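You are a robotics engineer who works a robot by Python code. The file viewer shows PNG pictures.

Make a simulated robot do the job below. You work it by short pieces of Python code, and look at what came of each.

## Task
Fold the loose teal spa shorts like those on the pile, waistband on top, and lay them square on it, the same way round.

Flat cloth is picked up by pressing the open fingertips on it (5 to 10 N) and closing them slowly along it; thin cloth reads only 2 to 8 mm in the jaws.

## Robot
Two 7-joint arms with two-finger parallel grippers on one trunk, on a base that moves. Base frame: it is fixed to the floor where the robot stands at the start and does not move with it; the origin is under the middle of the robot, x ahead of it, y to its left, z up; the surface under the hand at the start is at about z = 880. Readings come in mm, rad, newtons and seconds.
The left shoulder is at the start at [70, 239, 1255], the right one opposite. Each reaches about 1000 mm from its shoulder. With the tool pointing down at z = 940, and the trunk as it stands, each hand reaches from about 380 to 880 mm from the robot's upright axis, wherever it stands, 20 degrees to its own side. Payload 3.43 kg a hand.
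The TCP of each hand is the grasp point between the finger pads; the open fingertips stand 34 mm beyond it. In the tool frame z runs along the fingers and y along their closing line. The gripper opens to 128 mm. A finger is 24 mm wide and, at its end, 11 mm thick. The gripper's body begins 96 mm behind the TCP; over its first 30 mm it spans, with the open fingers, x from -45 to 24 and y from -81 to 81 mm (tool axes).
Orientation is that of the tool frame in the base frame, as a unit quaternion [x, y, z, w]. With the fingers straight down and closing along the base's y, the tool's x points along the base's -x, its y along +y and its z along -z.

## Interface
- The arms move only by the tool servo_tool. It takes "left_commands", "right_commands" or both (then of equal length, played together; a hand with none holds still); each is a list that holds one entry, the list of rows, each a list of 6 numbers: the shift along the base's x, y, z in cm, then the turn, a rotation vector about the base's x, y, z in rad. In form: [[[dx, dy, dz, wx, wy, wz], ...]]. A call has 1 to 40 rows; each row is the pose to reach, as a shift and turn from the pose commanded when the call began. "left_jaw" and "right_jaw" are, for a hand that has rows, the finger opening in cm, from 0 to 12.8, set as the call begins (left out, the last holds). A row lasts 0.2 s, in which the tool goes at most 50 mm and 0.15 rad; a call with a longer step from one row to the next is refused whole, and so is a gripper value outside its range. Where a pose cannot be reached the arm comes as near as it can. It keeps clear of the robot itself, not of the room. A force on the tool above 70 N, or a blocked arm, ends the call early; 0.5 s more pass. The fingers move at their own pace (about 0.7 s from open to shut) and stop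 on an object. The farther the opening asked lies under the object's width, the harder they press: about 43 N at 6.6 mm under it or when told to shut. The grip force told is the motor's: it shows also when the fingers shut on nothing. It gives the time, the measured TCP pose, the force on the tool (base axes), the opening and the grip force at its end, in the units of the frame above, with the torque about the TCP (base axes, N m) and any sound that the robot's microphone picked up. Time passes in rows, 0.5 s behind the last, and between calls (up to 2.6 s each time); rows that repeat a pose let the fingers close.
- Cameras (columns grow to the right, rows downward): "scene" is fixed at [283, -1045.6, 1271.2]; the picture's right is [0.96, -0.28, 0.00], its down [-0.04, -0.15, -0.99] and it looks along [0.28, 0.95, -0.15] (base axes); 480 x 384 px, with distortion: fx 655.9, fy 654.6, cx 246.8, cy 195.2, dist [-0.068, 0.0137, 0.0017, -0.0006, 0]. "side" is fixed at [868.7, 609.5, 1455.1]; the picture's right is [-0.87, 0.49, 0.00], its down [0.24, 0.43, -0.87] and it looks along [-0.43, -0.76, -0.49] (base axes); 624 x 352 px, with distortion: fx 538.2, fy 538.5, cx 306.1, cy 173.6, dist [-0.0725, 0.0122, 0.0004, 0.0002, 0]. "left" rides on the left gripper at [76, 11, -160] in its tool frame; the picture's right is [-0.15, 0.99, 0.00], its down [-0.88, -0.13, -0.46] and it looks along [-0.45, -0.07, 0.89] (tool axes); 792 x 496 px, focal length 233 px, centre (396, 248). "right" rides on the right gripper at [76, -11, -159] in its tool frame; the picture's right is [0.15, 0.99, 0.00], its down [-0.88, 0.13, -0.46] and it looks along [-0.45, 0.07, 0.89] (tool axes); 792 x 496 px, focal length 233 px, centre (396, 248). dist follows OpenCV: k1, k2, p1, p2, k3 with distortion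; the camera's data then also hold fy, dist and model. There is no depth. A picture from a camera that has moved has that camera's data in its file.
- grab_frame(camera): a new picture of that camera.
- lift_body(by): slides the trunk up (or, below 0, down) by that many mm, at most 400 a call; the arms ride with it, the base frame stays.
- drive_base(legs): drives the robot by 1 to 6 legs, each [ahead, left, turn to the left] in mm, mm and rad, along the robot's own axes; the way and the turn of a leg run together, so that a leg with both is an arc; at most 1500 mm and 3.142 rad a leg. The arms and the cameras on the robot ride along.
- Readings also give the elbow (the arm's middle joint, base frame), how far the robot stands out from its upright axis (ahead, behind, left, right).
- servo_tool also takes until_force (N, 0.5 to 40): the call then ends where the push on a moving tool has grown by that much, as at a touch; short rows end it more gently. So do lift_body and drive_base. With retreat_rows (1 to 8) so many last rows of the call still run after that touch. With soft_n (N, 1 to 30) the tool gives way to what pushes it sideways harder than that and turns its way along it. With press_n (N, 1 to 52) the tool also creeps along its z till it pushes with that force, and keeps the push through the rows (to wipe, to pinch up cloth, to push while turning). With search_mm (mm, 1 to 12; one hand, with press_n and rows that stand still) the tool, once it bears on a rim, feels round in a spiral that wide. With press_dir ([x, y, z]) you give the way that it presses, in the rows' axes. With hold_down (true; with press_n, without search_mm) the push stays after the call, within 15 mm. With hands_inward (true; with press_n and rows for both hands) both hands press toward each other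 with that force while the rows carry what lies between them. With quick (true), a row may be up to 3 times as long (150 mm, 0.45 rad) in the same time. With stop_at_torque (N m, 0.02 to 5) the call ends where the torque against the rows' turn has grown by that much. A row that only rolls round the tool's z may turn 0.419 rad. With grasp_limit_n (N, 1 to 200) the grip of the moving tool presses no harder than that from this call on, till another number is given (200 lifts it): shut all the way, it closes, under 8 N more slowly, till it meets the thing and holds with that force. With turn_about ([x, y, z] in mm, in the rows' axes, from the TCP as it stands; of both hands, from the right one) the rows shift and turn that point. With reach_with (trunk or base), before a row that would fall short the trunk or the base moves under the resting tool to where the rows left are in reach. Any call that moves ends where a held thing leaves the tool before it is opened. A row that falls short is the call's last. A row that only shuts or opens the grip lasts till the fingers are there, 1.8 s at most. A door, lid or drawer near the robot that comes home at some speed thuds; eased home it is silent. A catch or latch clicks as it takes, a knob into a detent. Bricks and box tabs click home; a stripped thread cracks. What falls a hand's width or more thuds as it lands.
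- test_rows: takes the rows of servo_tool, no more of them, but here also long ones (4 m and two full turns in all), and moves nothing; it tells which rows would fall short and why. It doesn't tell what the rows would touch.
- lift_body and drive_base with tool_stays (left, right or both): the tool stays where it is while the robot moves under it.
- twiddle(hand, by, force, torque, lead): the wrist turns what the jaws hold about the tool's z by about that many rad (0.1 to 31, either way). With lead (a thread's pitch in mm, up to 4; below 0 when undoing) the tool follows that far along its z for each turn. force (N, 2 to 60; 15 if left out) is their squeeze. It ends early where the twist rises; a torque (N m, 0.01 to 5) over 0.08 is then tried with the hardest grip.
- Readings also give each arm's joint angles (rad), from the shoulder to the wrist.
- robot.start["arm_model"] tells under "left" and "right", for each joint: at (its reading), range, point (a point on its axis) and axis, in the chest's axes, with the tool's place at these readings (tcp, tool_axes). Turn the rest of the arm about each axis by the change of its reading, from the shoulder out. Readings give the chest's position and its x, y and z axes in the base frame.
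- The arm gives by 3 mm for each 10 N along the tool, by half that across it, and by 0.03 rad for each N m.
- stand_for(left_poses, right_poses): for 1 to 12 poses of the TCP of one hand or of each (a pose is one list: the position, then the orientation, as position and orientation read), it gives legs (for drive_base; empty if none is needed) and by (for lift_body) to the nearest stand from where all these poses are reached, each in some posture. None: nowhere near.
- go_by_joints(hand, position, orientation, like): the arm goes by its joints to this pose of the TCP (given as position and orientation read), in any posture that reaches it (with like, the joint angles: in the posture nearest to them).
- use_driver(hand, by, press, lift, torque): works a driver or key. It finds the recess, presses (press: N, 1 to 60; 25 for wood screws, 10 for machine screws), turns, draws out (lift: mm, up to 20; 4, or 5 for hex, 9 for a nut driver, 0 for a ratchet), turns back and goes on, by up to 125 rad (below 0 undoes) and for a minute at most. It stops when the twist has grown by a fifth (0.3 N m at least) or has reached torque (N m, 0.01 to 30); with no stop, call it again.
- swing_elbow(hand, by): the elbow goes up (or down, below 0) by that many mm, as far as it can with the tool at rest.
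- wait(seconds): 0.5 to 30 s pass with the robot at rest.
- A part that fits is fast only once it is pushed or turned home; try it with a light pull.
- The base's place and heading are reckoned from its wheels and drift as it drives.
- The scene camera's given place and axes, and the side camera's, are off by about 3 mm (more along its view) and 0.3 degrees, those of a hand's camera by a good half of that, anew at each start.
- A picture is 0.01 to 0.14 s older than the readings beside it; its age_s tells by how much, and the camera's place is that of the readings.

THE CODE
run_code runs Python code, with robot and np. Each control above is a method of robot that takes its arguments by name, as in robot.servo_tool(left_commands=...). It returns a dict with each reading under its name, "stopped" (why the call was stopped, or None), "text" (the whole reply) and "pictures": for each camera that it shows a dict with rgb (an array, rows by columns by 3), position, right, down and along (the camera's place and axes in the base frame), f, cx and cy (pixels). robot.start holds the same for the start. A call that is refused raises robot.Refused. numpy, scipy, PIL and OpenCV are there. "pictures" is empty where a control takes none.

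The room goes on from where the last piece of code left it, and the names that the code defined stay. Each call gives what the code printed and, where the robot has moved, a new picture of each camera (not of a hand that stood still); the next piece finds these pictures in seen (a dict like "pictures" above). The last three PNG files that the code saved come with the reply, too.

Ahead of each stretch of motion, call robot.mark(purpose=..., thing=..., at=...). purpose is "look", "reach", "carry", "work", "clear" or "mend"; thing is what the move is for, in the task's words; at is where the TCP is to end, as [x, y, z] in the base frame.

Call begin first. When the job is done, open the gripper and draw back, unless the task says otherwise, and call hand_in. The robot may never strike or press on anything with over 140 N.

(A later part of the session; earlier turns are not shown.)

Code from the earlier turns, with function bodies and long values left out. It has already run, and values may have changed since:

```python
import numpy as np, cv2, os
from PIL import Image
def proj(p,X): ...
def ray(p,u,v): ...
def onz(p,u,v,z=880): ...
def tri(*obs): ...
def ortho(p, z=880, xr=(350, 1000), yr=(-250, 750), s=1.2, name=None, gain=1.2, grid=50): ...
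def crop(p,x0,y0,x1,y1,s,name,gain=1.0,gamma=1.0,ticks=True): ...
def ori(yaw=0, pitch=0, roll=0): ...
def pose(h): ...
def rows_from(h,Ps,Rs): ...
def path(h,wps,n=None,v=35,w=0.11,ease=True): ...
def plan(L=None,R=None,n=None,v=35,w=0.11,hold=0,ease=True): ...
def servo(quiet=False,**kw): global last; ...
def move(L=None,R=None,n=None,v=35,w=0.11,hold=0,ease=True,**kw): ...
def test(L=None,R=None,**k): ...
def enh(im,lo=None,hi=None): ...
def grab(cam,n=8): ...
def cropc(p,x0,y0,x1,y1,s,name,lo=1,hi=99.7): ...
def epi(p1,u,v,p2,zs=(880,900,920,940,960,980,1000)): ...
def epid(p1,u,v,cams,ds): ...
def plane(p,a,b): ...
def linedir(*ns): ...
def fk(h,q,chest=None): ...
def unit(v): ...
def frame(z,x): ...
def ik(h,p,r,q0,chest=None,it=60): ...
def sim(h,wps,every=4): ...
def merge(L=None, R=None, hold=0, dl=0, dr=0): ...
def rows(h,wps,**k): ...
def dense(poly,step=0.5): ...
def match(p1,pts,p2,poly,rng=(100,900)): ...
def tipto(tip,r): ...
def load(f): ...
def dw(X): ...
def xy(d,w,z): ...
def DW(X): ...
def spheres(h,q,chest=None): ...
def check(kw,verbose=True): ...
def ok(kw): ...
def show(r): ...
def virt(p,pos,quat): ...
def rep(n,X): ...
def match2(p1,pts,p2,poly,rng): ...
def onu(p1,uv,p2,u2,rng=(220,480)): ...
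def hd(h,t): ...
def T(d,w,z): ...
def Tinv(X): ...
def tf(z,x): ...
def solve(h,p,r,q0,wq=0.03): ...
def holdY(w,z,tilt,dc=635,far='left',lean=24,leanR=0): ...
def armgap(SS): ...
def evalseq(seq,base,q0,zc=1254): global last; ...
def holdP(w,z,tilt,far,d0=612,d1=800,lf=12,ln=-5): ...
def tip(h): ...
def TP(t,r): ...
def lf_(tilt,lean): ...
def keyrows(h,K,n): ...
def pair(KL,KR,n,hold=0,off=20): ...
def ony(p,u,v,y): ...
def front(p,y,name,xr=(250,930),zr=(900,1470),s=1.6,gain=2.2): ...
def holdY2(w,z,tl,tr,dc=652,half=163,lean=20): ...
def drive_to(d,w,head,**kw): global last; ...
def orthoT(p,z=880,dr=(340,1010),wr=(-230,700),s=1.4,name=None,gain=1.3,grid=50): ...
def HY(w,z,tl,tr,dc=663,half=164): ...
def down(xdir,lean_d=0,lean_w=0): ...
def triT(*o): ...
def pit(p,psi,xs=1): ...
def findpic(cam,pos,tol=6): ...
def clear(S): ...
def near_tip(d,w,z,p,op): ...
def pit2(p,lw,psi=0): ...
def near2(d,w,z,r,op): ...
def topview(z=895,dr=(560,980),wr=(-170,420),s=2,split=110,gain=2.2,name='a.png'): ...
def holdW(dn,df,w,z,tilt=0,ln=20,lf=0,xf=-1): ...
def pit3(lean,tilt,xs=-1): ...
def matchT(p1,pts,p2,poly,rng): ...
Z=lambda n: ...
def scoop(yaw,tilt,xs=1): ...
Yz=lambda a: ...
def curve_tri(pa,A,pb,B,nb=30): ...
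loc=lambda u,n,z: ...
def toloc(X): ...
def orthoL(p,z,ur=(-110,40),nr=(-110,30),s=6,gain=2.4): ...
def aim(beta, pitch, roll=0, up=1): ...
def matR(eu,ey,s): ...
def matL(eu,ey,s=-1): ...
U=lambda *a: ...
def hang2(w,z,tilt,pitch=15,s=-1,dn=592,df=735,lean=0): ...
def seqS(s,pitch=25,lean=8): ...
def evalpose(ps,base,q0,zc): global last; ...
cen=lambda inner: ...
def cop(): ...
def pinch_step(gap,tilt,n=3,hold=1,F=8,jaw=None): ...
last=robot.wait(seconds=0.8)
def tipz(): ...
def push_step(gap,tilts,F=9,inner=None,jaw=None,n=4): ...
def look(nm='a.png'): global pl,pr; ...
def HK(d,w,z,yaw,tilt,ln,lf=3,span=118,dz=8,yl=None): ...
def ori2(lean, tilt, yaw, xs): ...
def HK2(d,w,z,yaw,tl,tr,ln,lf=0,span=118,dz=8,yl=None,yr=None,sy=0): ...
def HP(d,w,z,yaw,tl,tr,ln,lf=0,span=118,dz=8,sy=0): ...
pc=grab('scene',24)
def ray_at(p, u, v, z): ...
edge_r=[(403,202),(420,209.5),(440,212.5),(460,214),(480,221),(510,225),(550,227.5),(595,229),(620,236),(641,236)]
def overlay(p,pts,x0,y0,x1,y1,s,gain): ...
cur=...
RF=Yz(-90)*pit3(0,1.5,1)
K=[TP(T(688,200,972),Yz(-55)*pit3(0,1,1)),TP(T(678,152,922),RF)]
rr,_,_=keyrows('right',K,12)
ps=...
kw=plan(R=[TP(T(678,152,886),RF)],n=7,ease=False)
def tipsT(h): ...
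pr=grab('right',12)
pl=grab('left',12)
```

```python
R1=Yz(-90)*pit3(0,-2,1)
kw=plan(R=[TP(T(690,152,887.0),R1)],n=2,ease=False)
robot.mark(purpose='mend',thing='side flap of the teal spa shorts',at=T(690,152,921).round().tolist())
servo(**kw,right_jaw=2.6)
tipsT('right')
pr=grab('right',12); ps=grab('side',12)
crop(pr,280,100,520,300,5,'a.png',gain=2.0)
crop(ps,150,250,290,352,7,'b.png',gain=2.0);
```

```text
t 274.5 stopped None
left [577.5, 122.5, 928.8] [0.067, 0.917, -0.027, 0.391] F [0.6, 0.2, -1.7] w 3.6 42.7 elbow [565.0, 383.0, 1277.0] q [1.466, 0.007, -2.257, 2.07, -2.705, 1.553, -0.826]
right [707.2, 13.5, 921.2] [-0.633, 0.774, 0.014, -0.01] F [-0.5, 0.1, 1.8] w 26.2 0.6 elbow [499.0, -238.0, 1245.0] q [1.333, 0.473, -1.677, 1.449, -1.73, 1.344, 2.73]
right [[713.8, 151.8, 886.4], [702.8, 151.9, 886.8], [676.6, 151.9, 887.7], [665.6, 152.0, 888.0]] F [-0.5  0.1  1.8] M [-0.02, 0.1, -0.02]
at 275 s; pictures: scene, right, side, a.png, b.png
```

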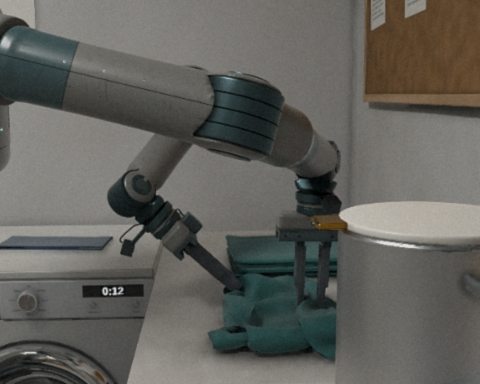

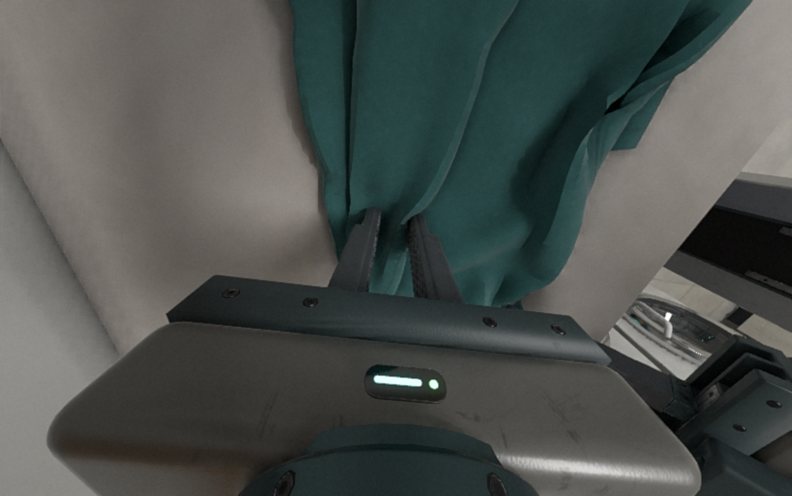

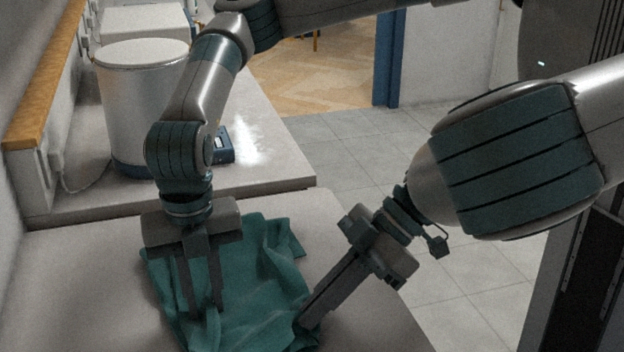

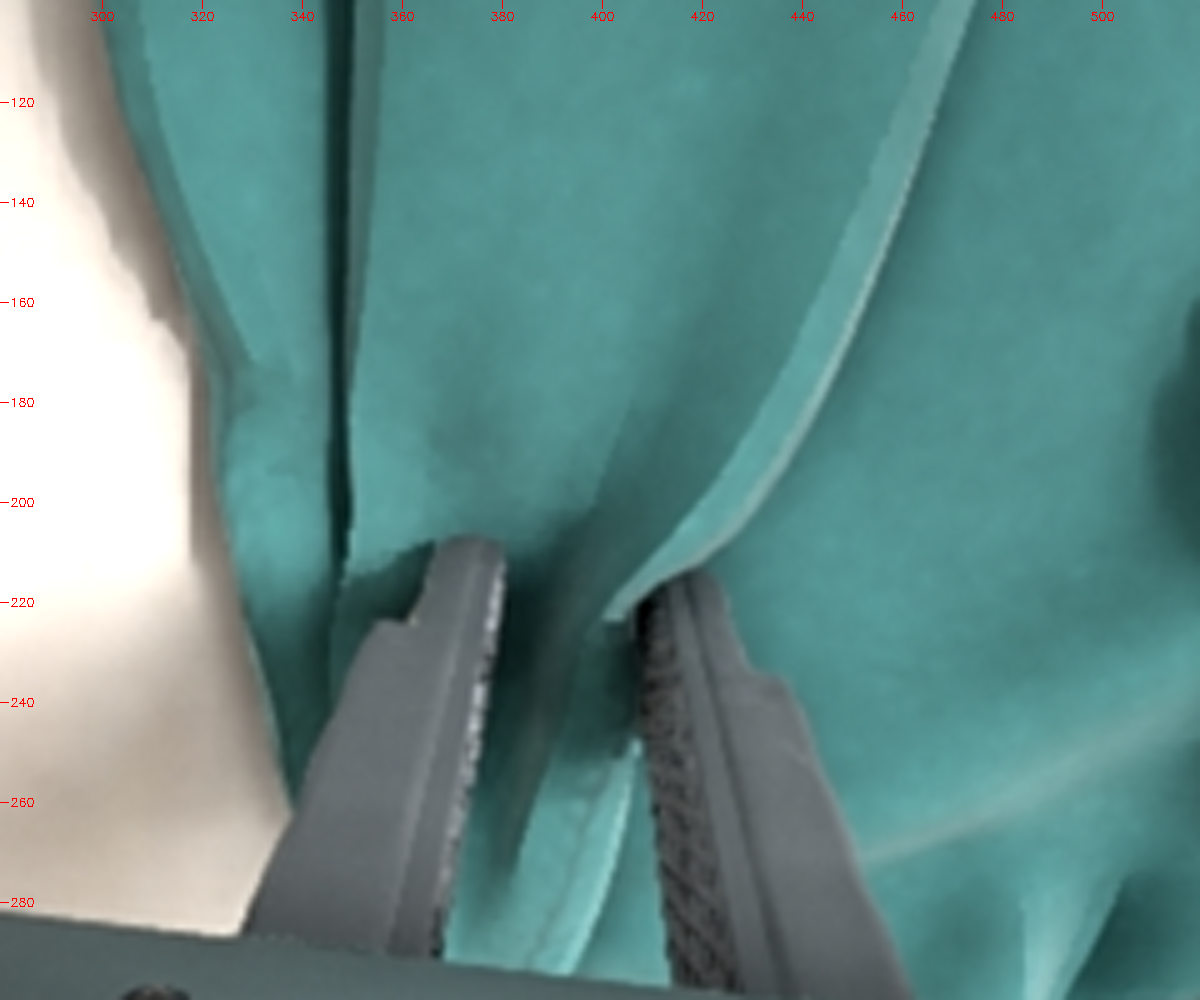

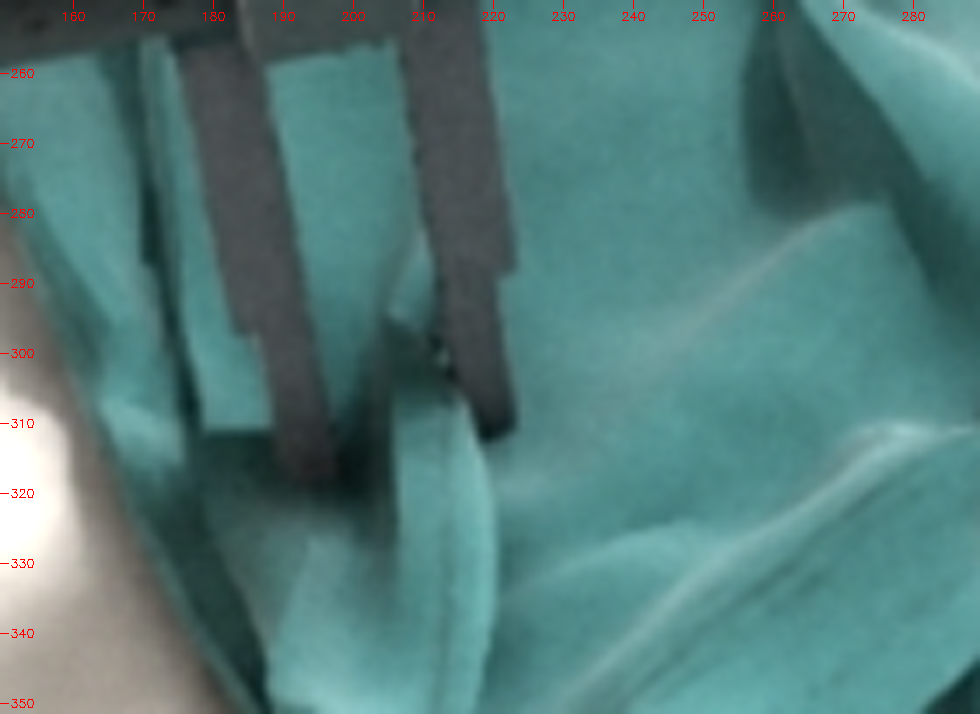

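```python
kw=plan(R=[TP(T(696,152,887.2),R1)],n=2,ease=False)
robot.mark(purpose='mend',thing='side flap of the teal spa shorts',at=T(758,152,950).round().tolist())
servo(**kw,right_jaw=0,quiet=True); print(last['right_gripper_width'],last['right_gripper_force'])
if last['right_gripper_width']>1.5:
    K=[TP(T(712,152,920),Yz(-90)*pit3(0,-8,1)),TP(T(740,152,932),Yz(-90)*pit3(0,-16,1)),TP(T(757,152,922),Yz(-90)*pit3(0,-22,1))]
    rr,_,_=keyrows('right',K,8); kw=merge(R=rr)
    if ok(kw):
        servo(**kw)
tipsT('right')
pr=grab('right',12); ps=grab('side',12); pl=grab('left',12)
crop(pr,200,0,680,330,2.8,'a.png',gain=2.0)
crop(ps,100,190,335,352,5.5,'b.png',gain=1.9)
crop(pl,100,170,480,330,3.6,'c.png',gain=2.0);
```

```text
6.1 21.8
('right', 'wall') min 60 at row 7 end 60
('right', 'board') min 54 at row 7 end 54
rows 8 arm-arm 122 at 0 ik err {'left': 0, 'right': np.float64(0.8)} {'left': [1.47, 0.01, -2.26, 2.07, -2.7, 1.55, -0.83], 'right': [1.35, -0.01, -1.62, 0.17, -1.44, 1.71, 1.91]}
every row is in reach
t 278.4 stopped None
left [583.3, 119.9, 930.6] [0.067, 0.914, -0.033, 0.399] F [14.2, -8.8, -1.2] w 3.6 43.0 elbow [564.0, 383.0, 1278.0] q [1.464, 0.007, -2.262, 2.058, -2.728, 1.55, -0.824]
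right [783.9, 3.4, 949.1] [-0.625, 0.755, 0.158, -0.122] F [-15.4, 9.0, -1.6] w 4.4 43.1 elbow [540.0, -45.0, 1246.0] q [1.342, 0.01, -1.564, 0.234, -1.473, 1.716, 1.939]
right [[766.9, 157.4, 912.6], [756.8, 157.3, 916.9], [752.7, 157.2, 918.7], [742.6, 157.1, 923.0]] F [-15.4   9.   -1.6] M [0.19, 0.3, 0.02]
at 279 s; pictures: scene, right, left, side, a.png, b.png, c.png
```

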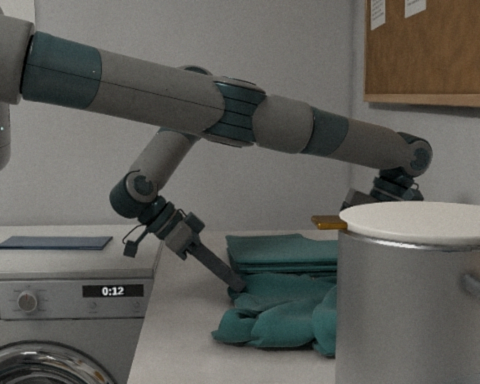

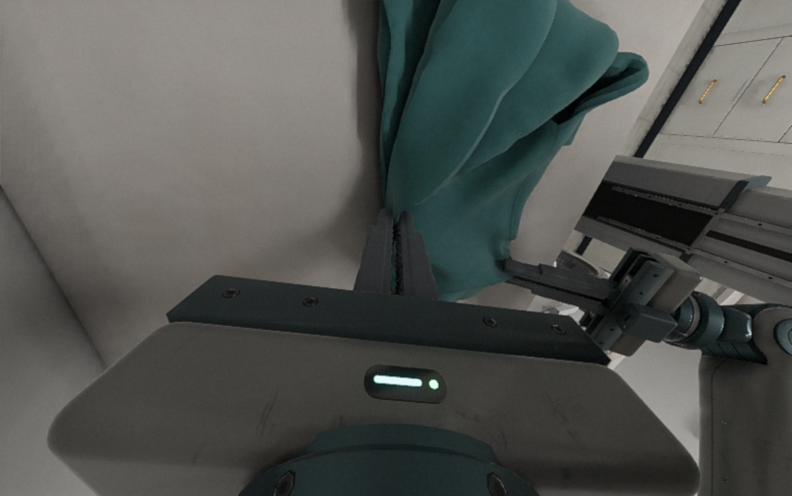

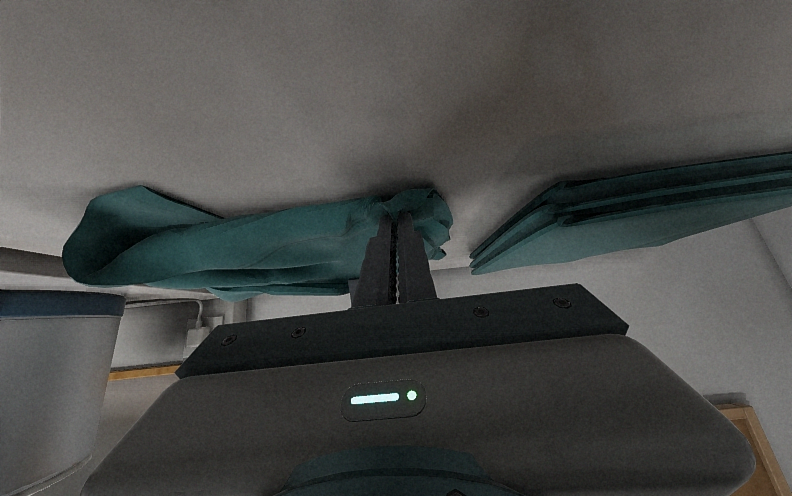

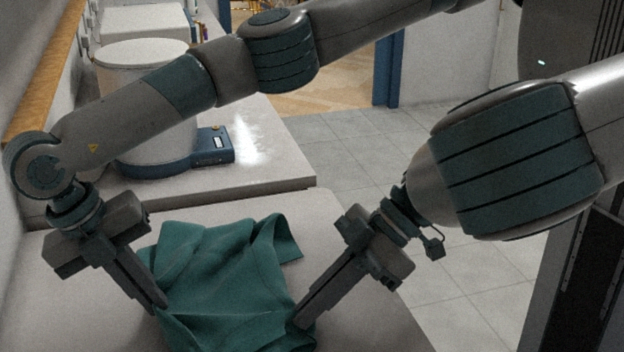

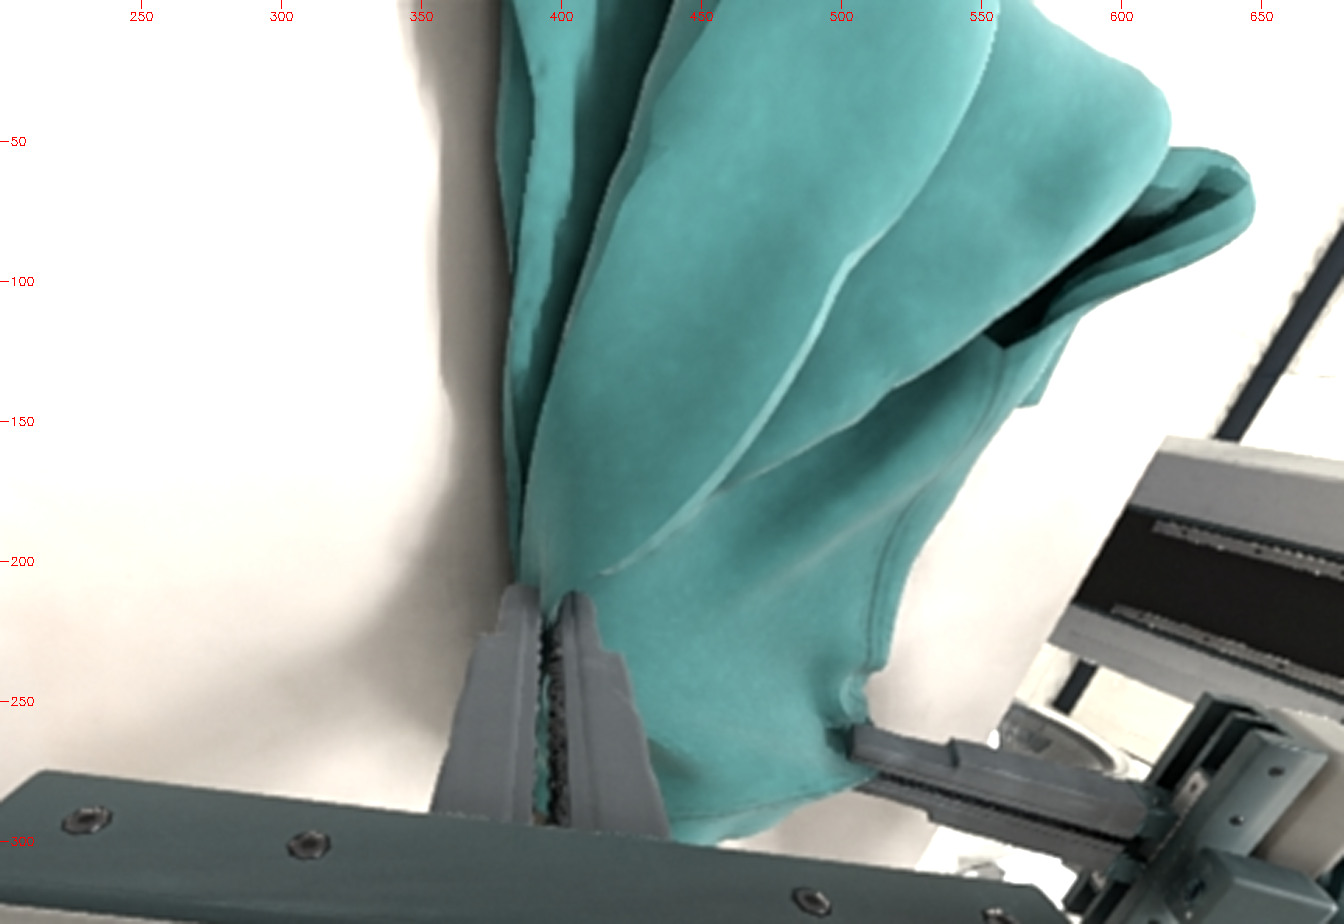

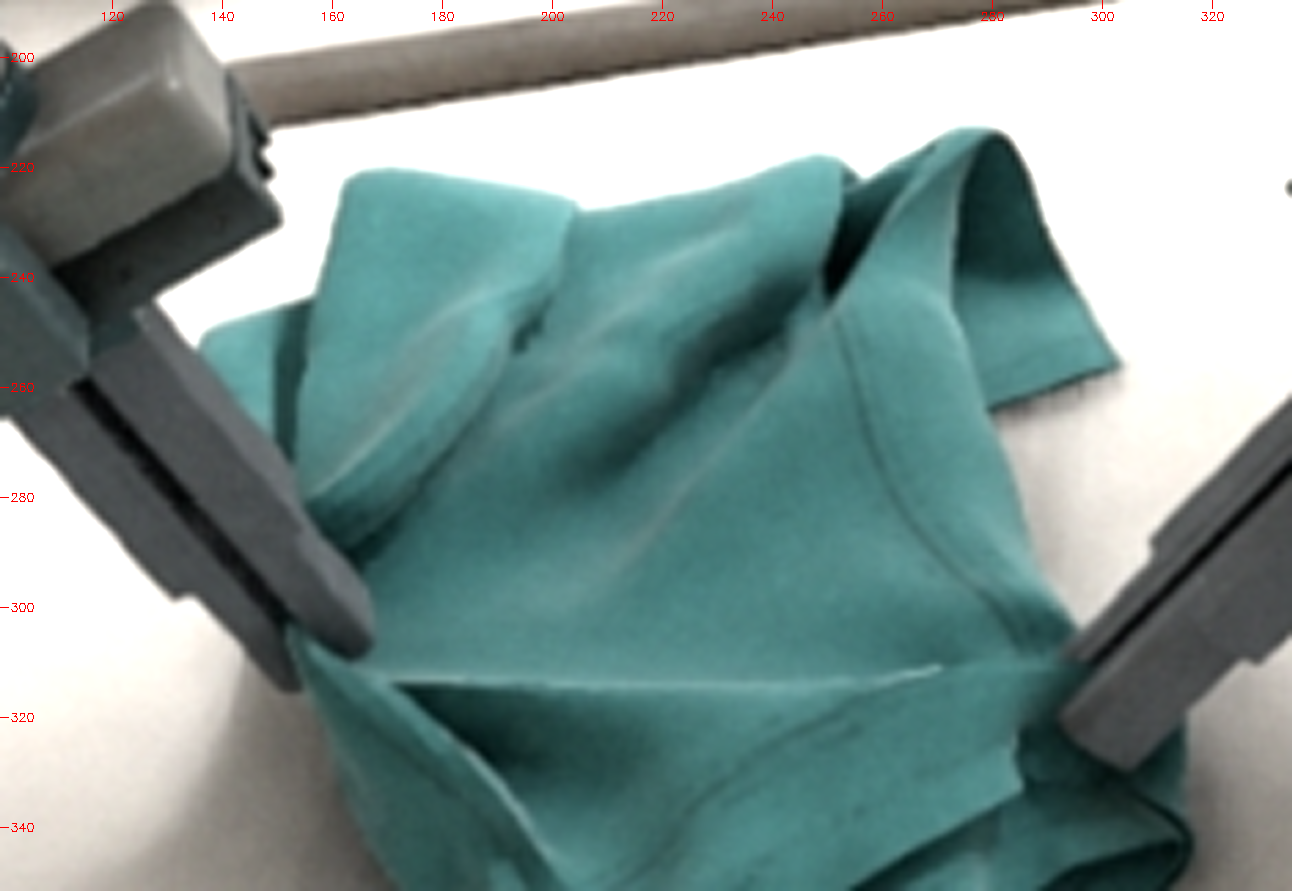

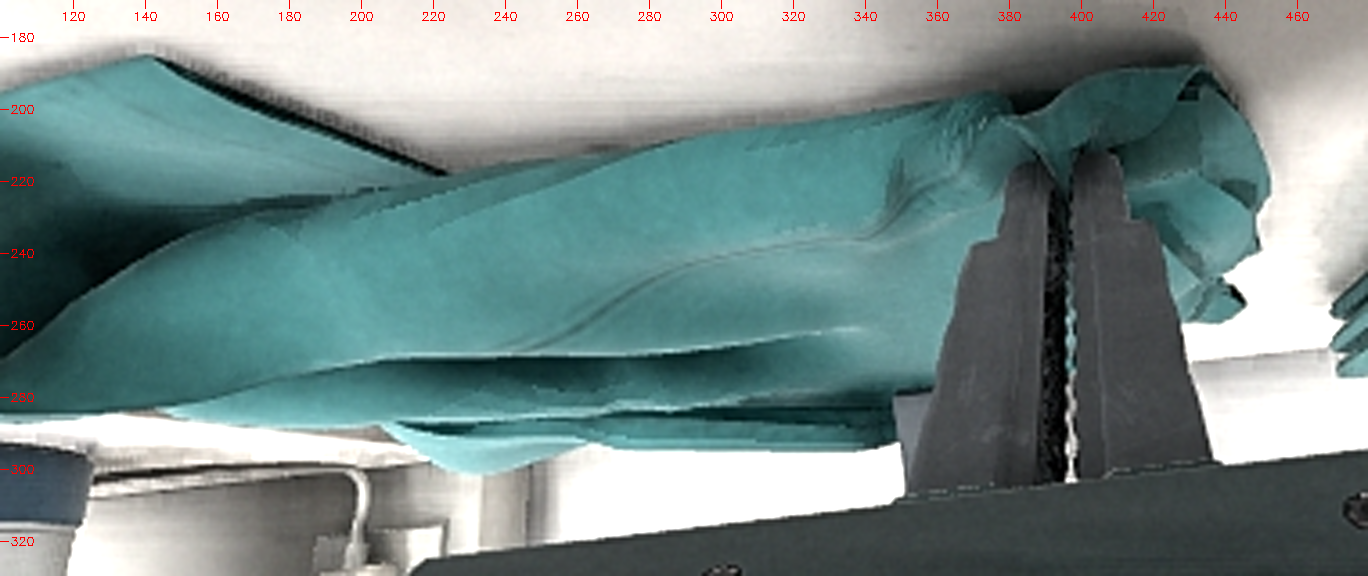

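```python
rl=Yz(3)*pit3(46,0,-1)
KL=[TP(T(556,234,908),rl),TP(T(537,234,905),rl)]
KR=[TP(T(736,156,914),Yz(-90)*pit3(0,-17,1)),TP(T(717,156,897),Yz(-90)*pit3(0,-10,1))]
kw=pair(KL,KR,5)
if ok(kw):
    robot.mark(purpose='mend',thing='side flap of the teal spa shorts',at=KR[-1][0].round().tolist())
    servo(**kw)
    pr=grab('right',8); crop(pr,200,0,680,330,2.8,'a.png',gain=1.8)
    K=[TP(T(738,156,894),Yz(-90)*pit3(0,-5,1)),TP(T(768,157,895),Yz(-90)*pit3(0,-2,1)),TP(T(778,170,925),Yz(-82)*pit3(0,0,1)),TP(T(750,225,965),Yz(-50)*pit3(0,0,1)),TP(T(715,270,980),Yz(-15)*pit3(0,0,1))]
    rr,_,_=keyrows('right',K,22); kw=merge(R=rr)
    if ok(kw):
        servo(**kw,right_jaw=2.4)
        pr=grab('right',16); ps=grab('side',12); pl=grab('left',12)
        orthoT(pr,z=892,dr=(480,860),wr=(-150,400),s=2.4,name='b.png',gain=1.7)
        crop(ps,100,190,335,352,5.5,'c.png',gain=1.9)
```

```text
grip distance [211. 209. 208.]
max step 0.85 0.01 total turn 0.02
max step 1.23 0.054 total turn 0.23
('right', 'board') min 66 at row 0 end 144
rows 5 arm-arm 160 at 0 ik err {'left': np.float64(0.0), 'right': np.float64(0.0)} {'left': [1.44, -0.01, -2.27, 2.12, -2.72, 1.62, -0.79], 'right': [1.32, 0.36, -1.6, 1.13, -1.6, 1.47, 2.49]}
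every row is in reach
t 280.2 stopped None
left [547.4, 127.3, 927.9] [0.067, 0.918, -0.029, 0.389] F [13.8, -8.8, -2.3] w 3.6 43.4 elbow [562.0, 377.0, 1266.0] q [1.44, -0.009, -2.267, 2.133, -2.717, 1.63, -0.782]
right [737.4, 9.7, 932.5] [-0.629, 0.772, 0.068, -0.059] F [-12.6, 8.4, 1.2] w 4.6 42.9 elbow [516.0, -200.0, 1250.0] q [1.349, 0.377, -1.655, 1.161, -1.555, 1.443, 2.517]
rows 22 arm-arm 163 at 21 ik err {'left': 0, 'right': np.float64(0.0)} {'left': [1.44, -0.01, -2.27, 2.13, -2.72, 1.63, -0.78], 'right': [1.48, 0.22, -1.67, 1.24, -1.62, 1.43, 1.45]}
every row is in reach
t 285.3 stopped None
left [542.5, 130.9, 927.3] [0.066, 0.921, -0.025, 0.383] F [0.7, -0.7, -1.8] w 3.6 42.7 elbow [562.0, 376.0, 1265.0] q [1.438, -0.009, -2.264, 2.143, -2.702, 1.639, -0.782]
right [757.8, 121.2, 1014.2] [0.973, -0.23, 0.007, -0.013] F [0.7, -0.7, 0.0] w 23.6 0.0 elbow [540.0, -146.0, 1299.0] q [1.475, 0.246, -1.655, 1.279, -1.639, 1.412, 1.466]
at 285 s; pictures: scene, right, left, side, a.png, b.png, c.png
```

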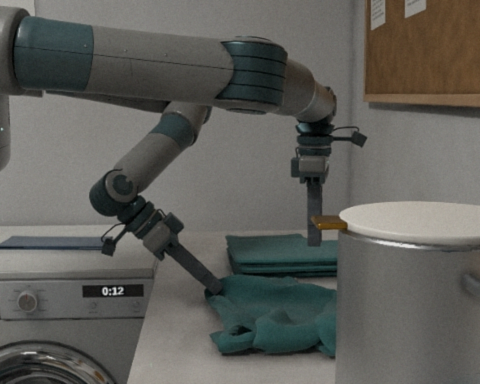

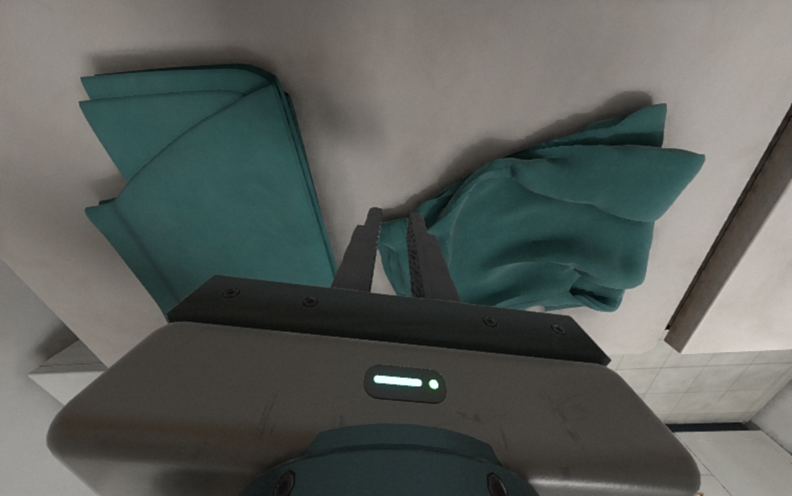

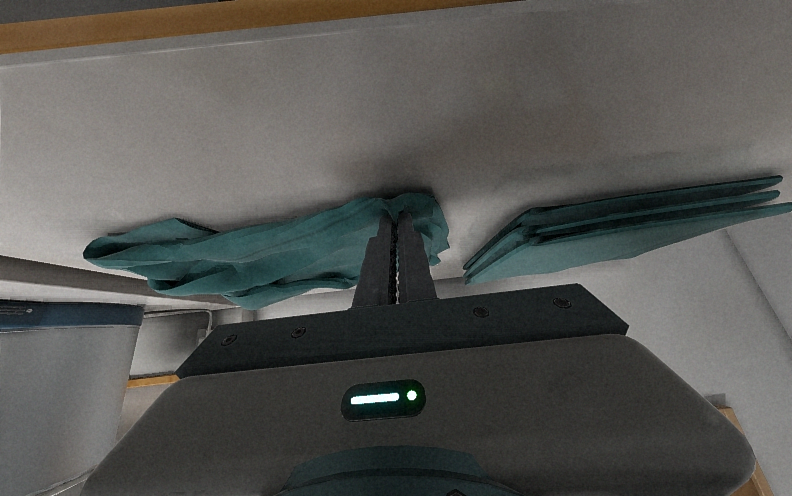

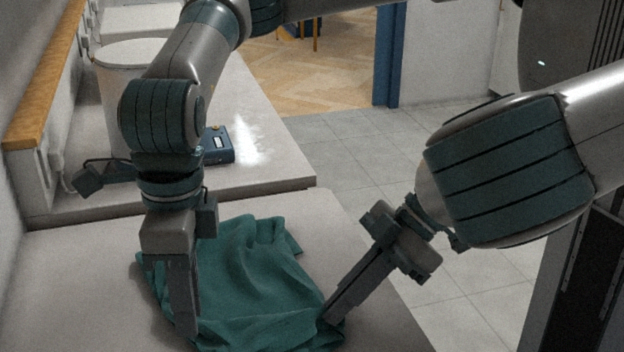

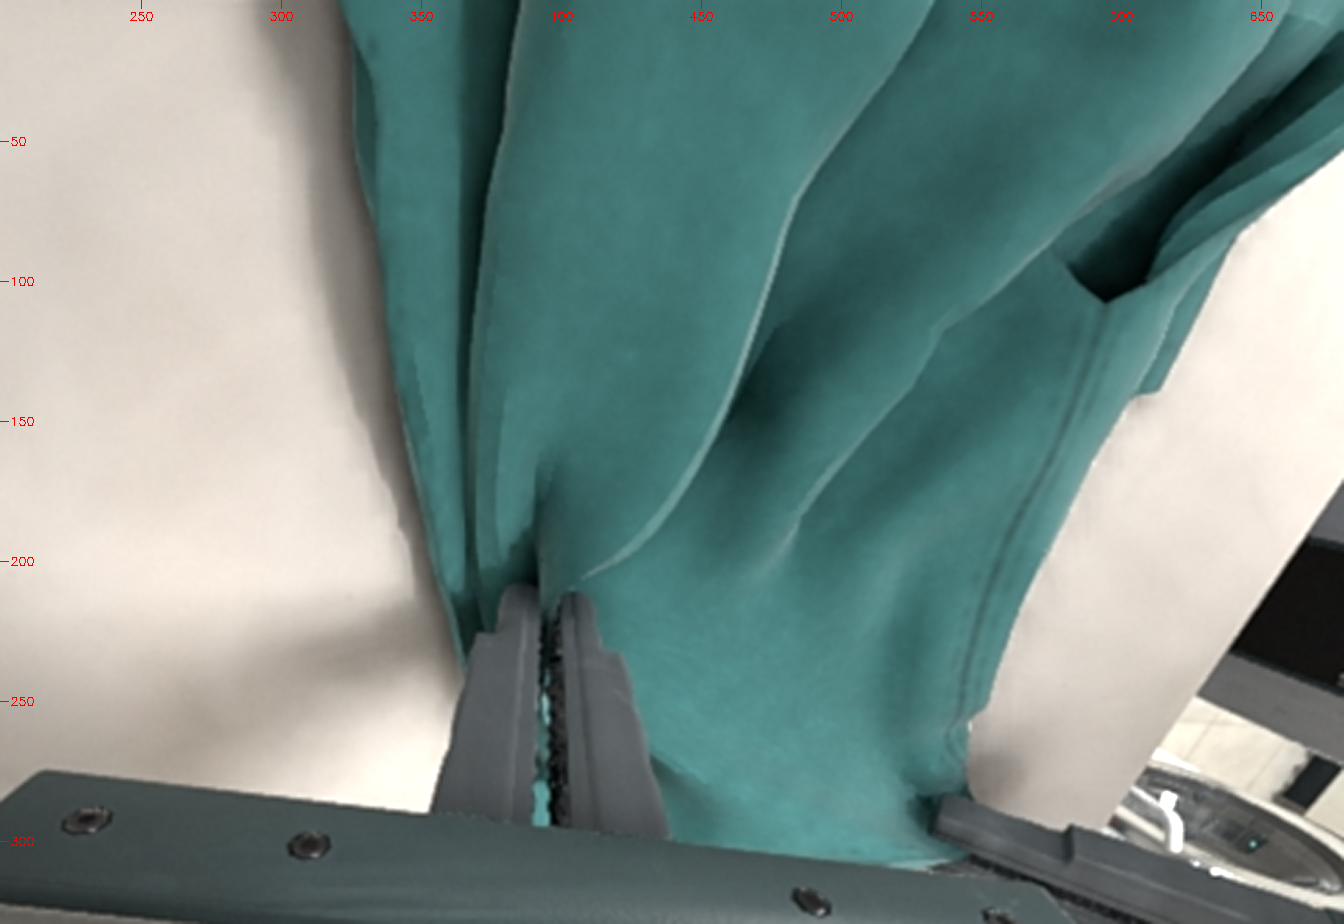

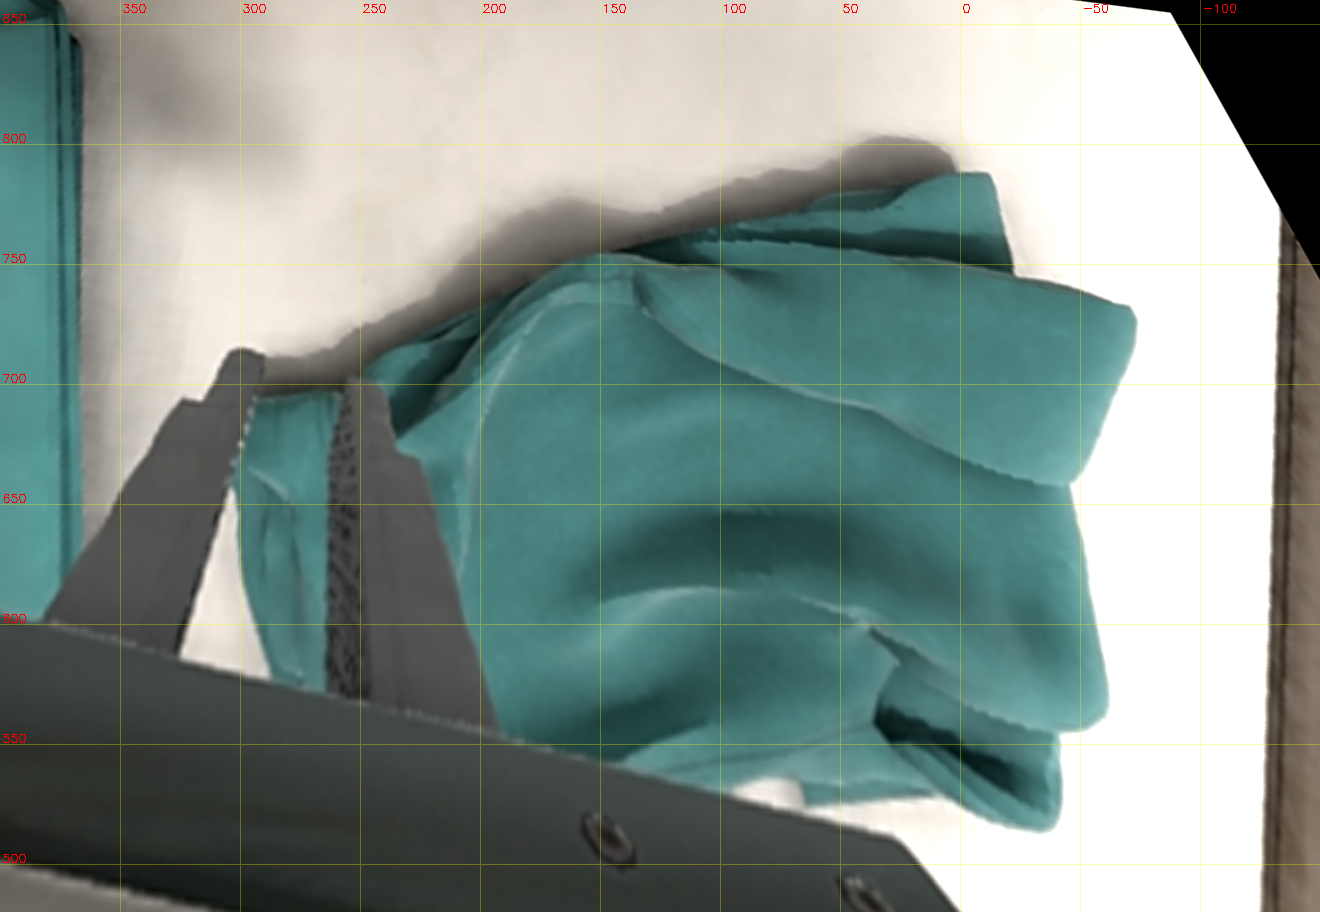

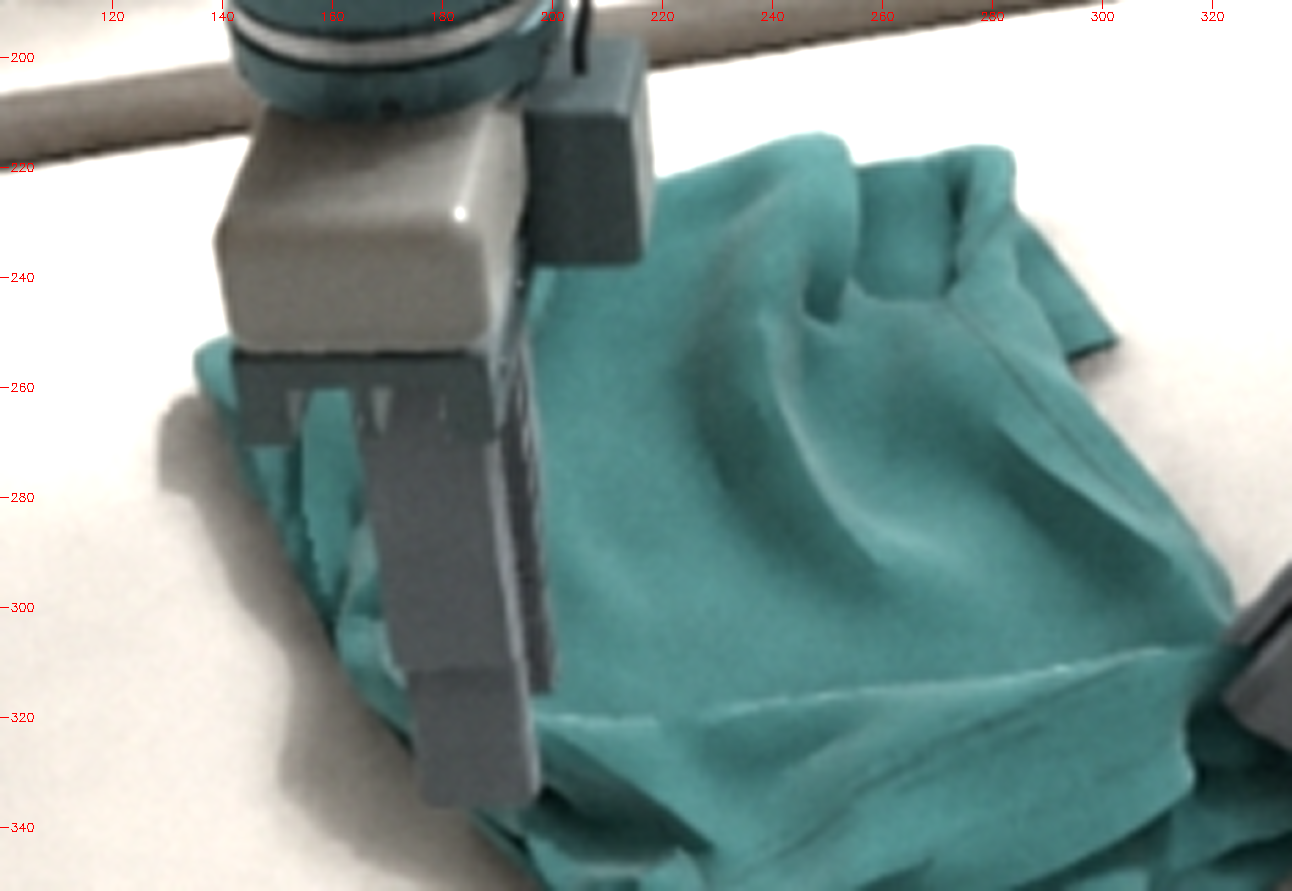

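```python
pr=grab('right',24); pc=grab('scene',24); pl=grab('left',24)
crop(pr,360,140,540,310,7,'a.png',gain=2.2)
crop(pc,190,255,345,370,8,'b.png',gain=2.0)
crop(pl,300,180,480,300,7.5,'c.png',gain=2.2);
```

```text
at 285 s; pictures: a.png, b.png, c.png
```

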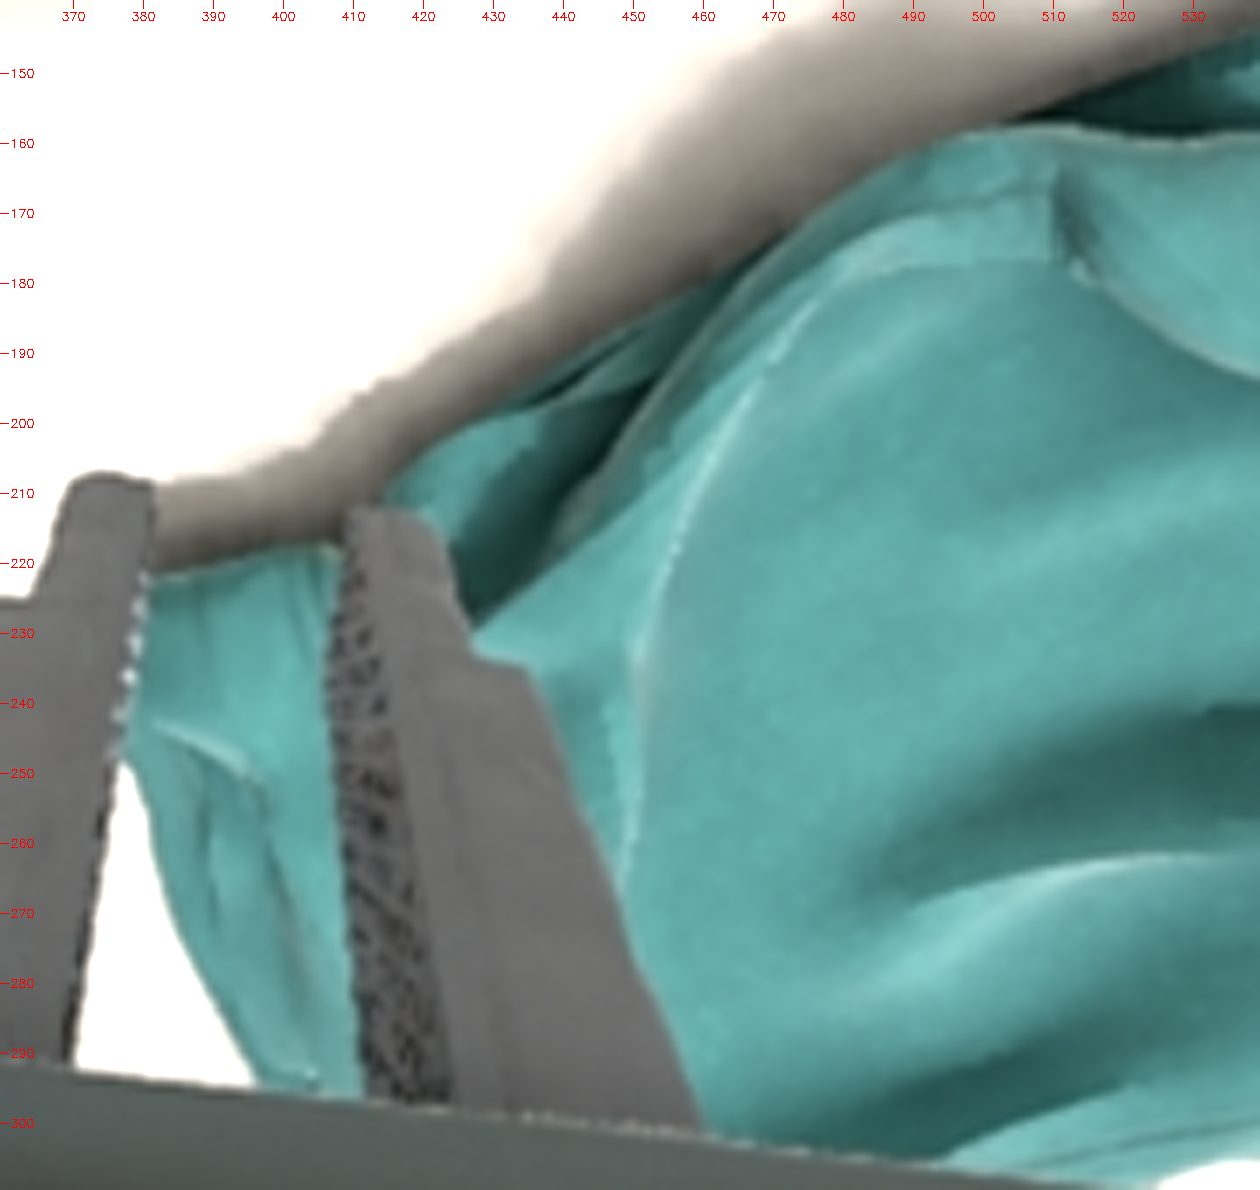

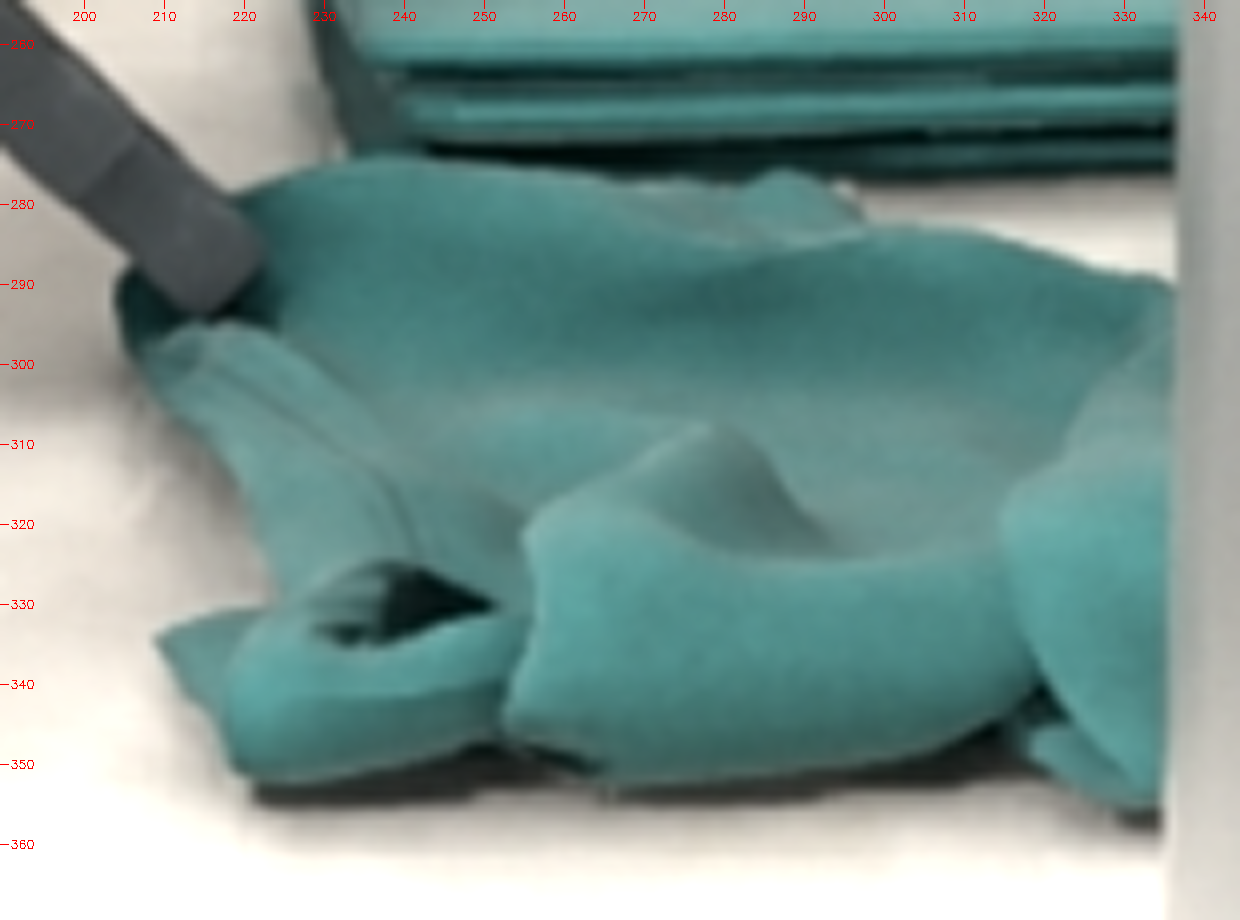

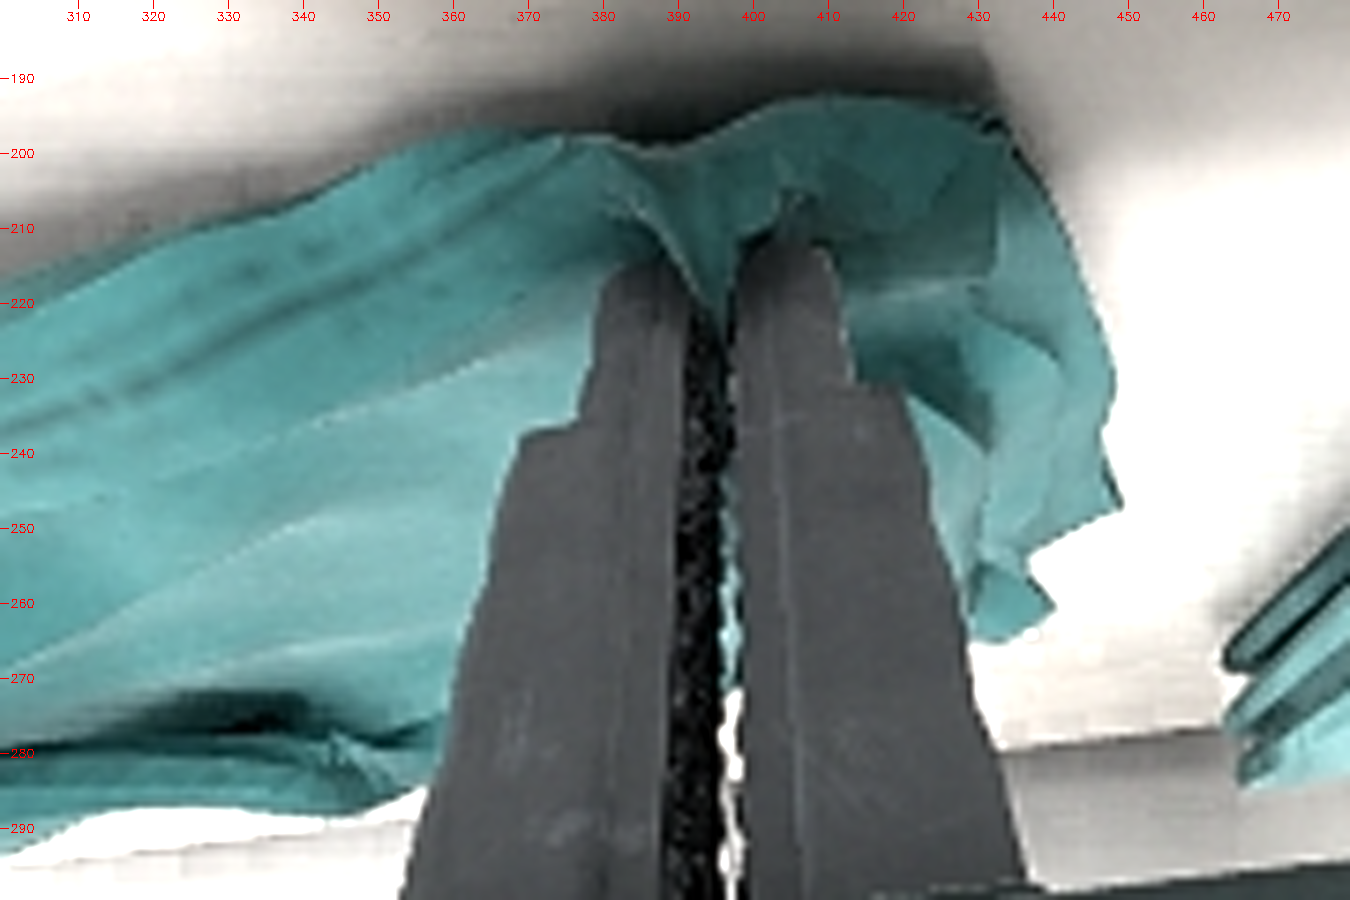

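```python
print(triT((pl,449,247),(pr,377,248)),triT((pl,440,260),(pr,379,222)),triT((pl,449,247),(pr,379,222)),triT((pl,440,260),(pr,377,248)))
print(triT((pl,440,260),(pc,296,281)),triT((pr,403,217),(pc,296,281)),triT((pr,383,243),(pl,437,253)))
for uv in [(449,247),(440,260),(433,197),(448,230),(430,265)]:
    print(uv,[ray_at(pl,*uv,z).tolist()+[z] for z in(883,890,900,910,920)])
for uv in [(377,248),(380,222),(403,217),(383,243),(396,295),(420,203)]:
    print('r',uv,[ray_at(pr,*uv,z).tolist()+[z] for z in(883,890,900,910,920)])
```

```text
(array([657. , 306.1, 891.3]), [2.1, 2.1]) (array([696.4, 296.9, 898.9]), [2.5, 2.5]) (array([688.5, 306.1, 880.8]), [9.1, 9.1]) (array([666. , 297.6, 907.4]), [3.5, 3.5])
(array([695.2, 298.9, 898.4]), [1.2, 1.2]) (array([695.5, 265.3, 904.6]), [6.4, 6.4]) (array([666.5, 292.8, 895.9]), [1.2, 1.2])
(449, 247) [[685.9, 314.6, 883], [662.7, 309.4, 890], [629.4, 302.0, 900], [596.2, 294.6, 910], [563.0, 287.2, 920]]
(440, 260) [[762.4, 310.7, 883], [734.0, 305.8, 890], [693.4, 298.8, 900], [652.9, 291.7, 910], [612.3, 284.7, 920]]
(433, 197) [[525.8, 273.2, 883], [513.3, 270.8, 890], [495.4, 267.4, 900], [477.6, 263.9, 910], [459.7, 260.5, 920]]
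(448, 230) [[612.3, 300.9, 883], [594.0, 296.7, 890], [567.9, 290.6, 900], [541.7, 284.5, 910], [515.5, 278.4, 920]]
(430, 265) [[793.9, 294.9, 883], [763.4, 291.0, 890], [719.8, 285.5, 900], [676.2, 280.0, 910], [632.6, 274.5, 920]]
r (377, 248) [[653.5, 305.4, 883], [656.9, 304.1, 890], [661.7, 302.4, 900], [666.5, 300.6, 910], [671.3, 298.9, 920]]
r (380, 222) [[691.2, 295.4, 883], [693.6, 294.4, 890], [697.1, 293.0, 900], [700.7, 291.6, 910], [704.2, 290.2, 920]]
r (403, 217) [[694.7, 264.4, 883], [697.1, 264.1, 890], [700.5, 263.8, 900], [703.9, 263.4, 910], [707.2, 263.1, 920]]
r (383, 243) [[660.3, 295.9, 883], [663.5, 294.9, 890], [668.1, 293.4, 900], [672.6, 292.0, 910], [677.2, 290.6, 920]]
r (396, 295) [[569.8, 288.7, 883], [575.1, 287.8, 890], [582.8, 286.6, 900], [590.5, 285.5, 910], [598.2, 284.3, 920]]
r (420, 203) [[710.8, 240.9, 883], [712.8, 241.3, 890], [715.6, 241.7, 900], [718.5, 242.2, 910], [721.3, 242.6, 920]]
at 285 s; pictures: none, as the robot has not moved
```

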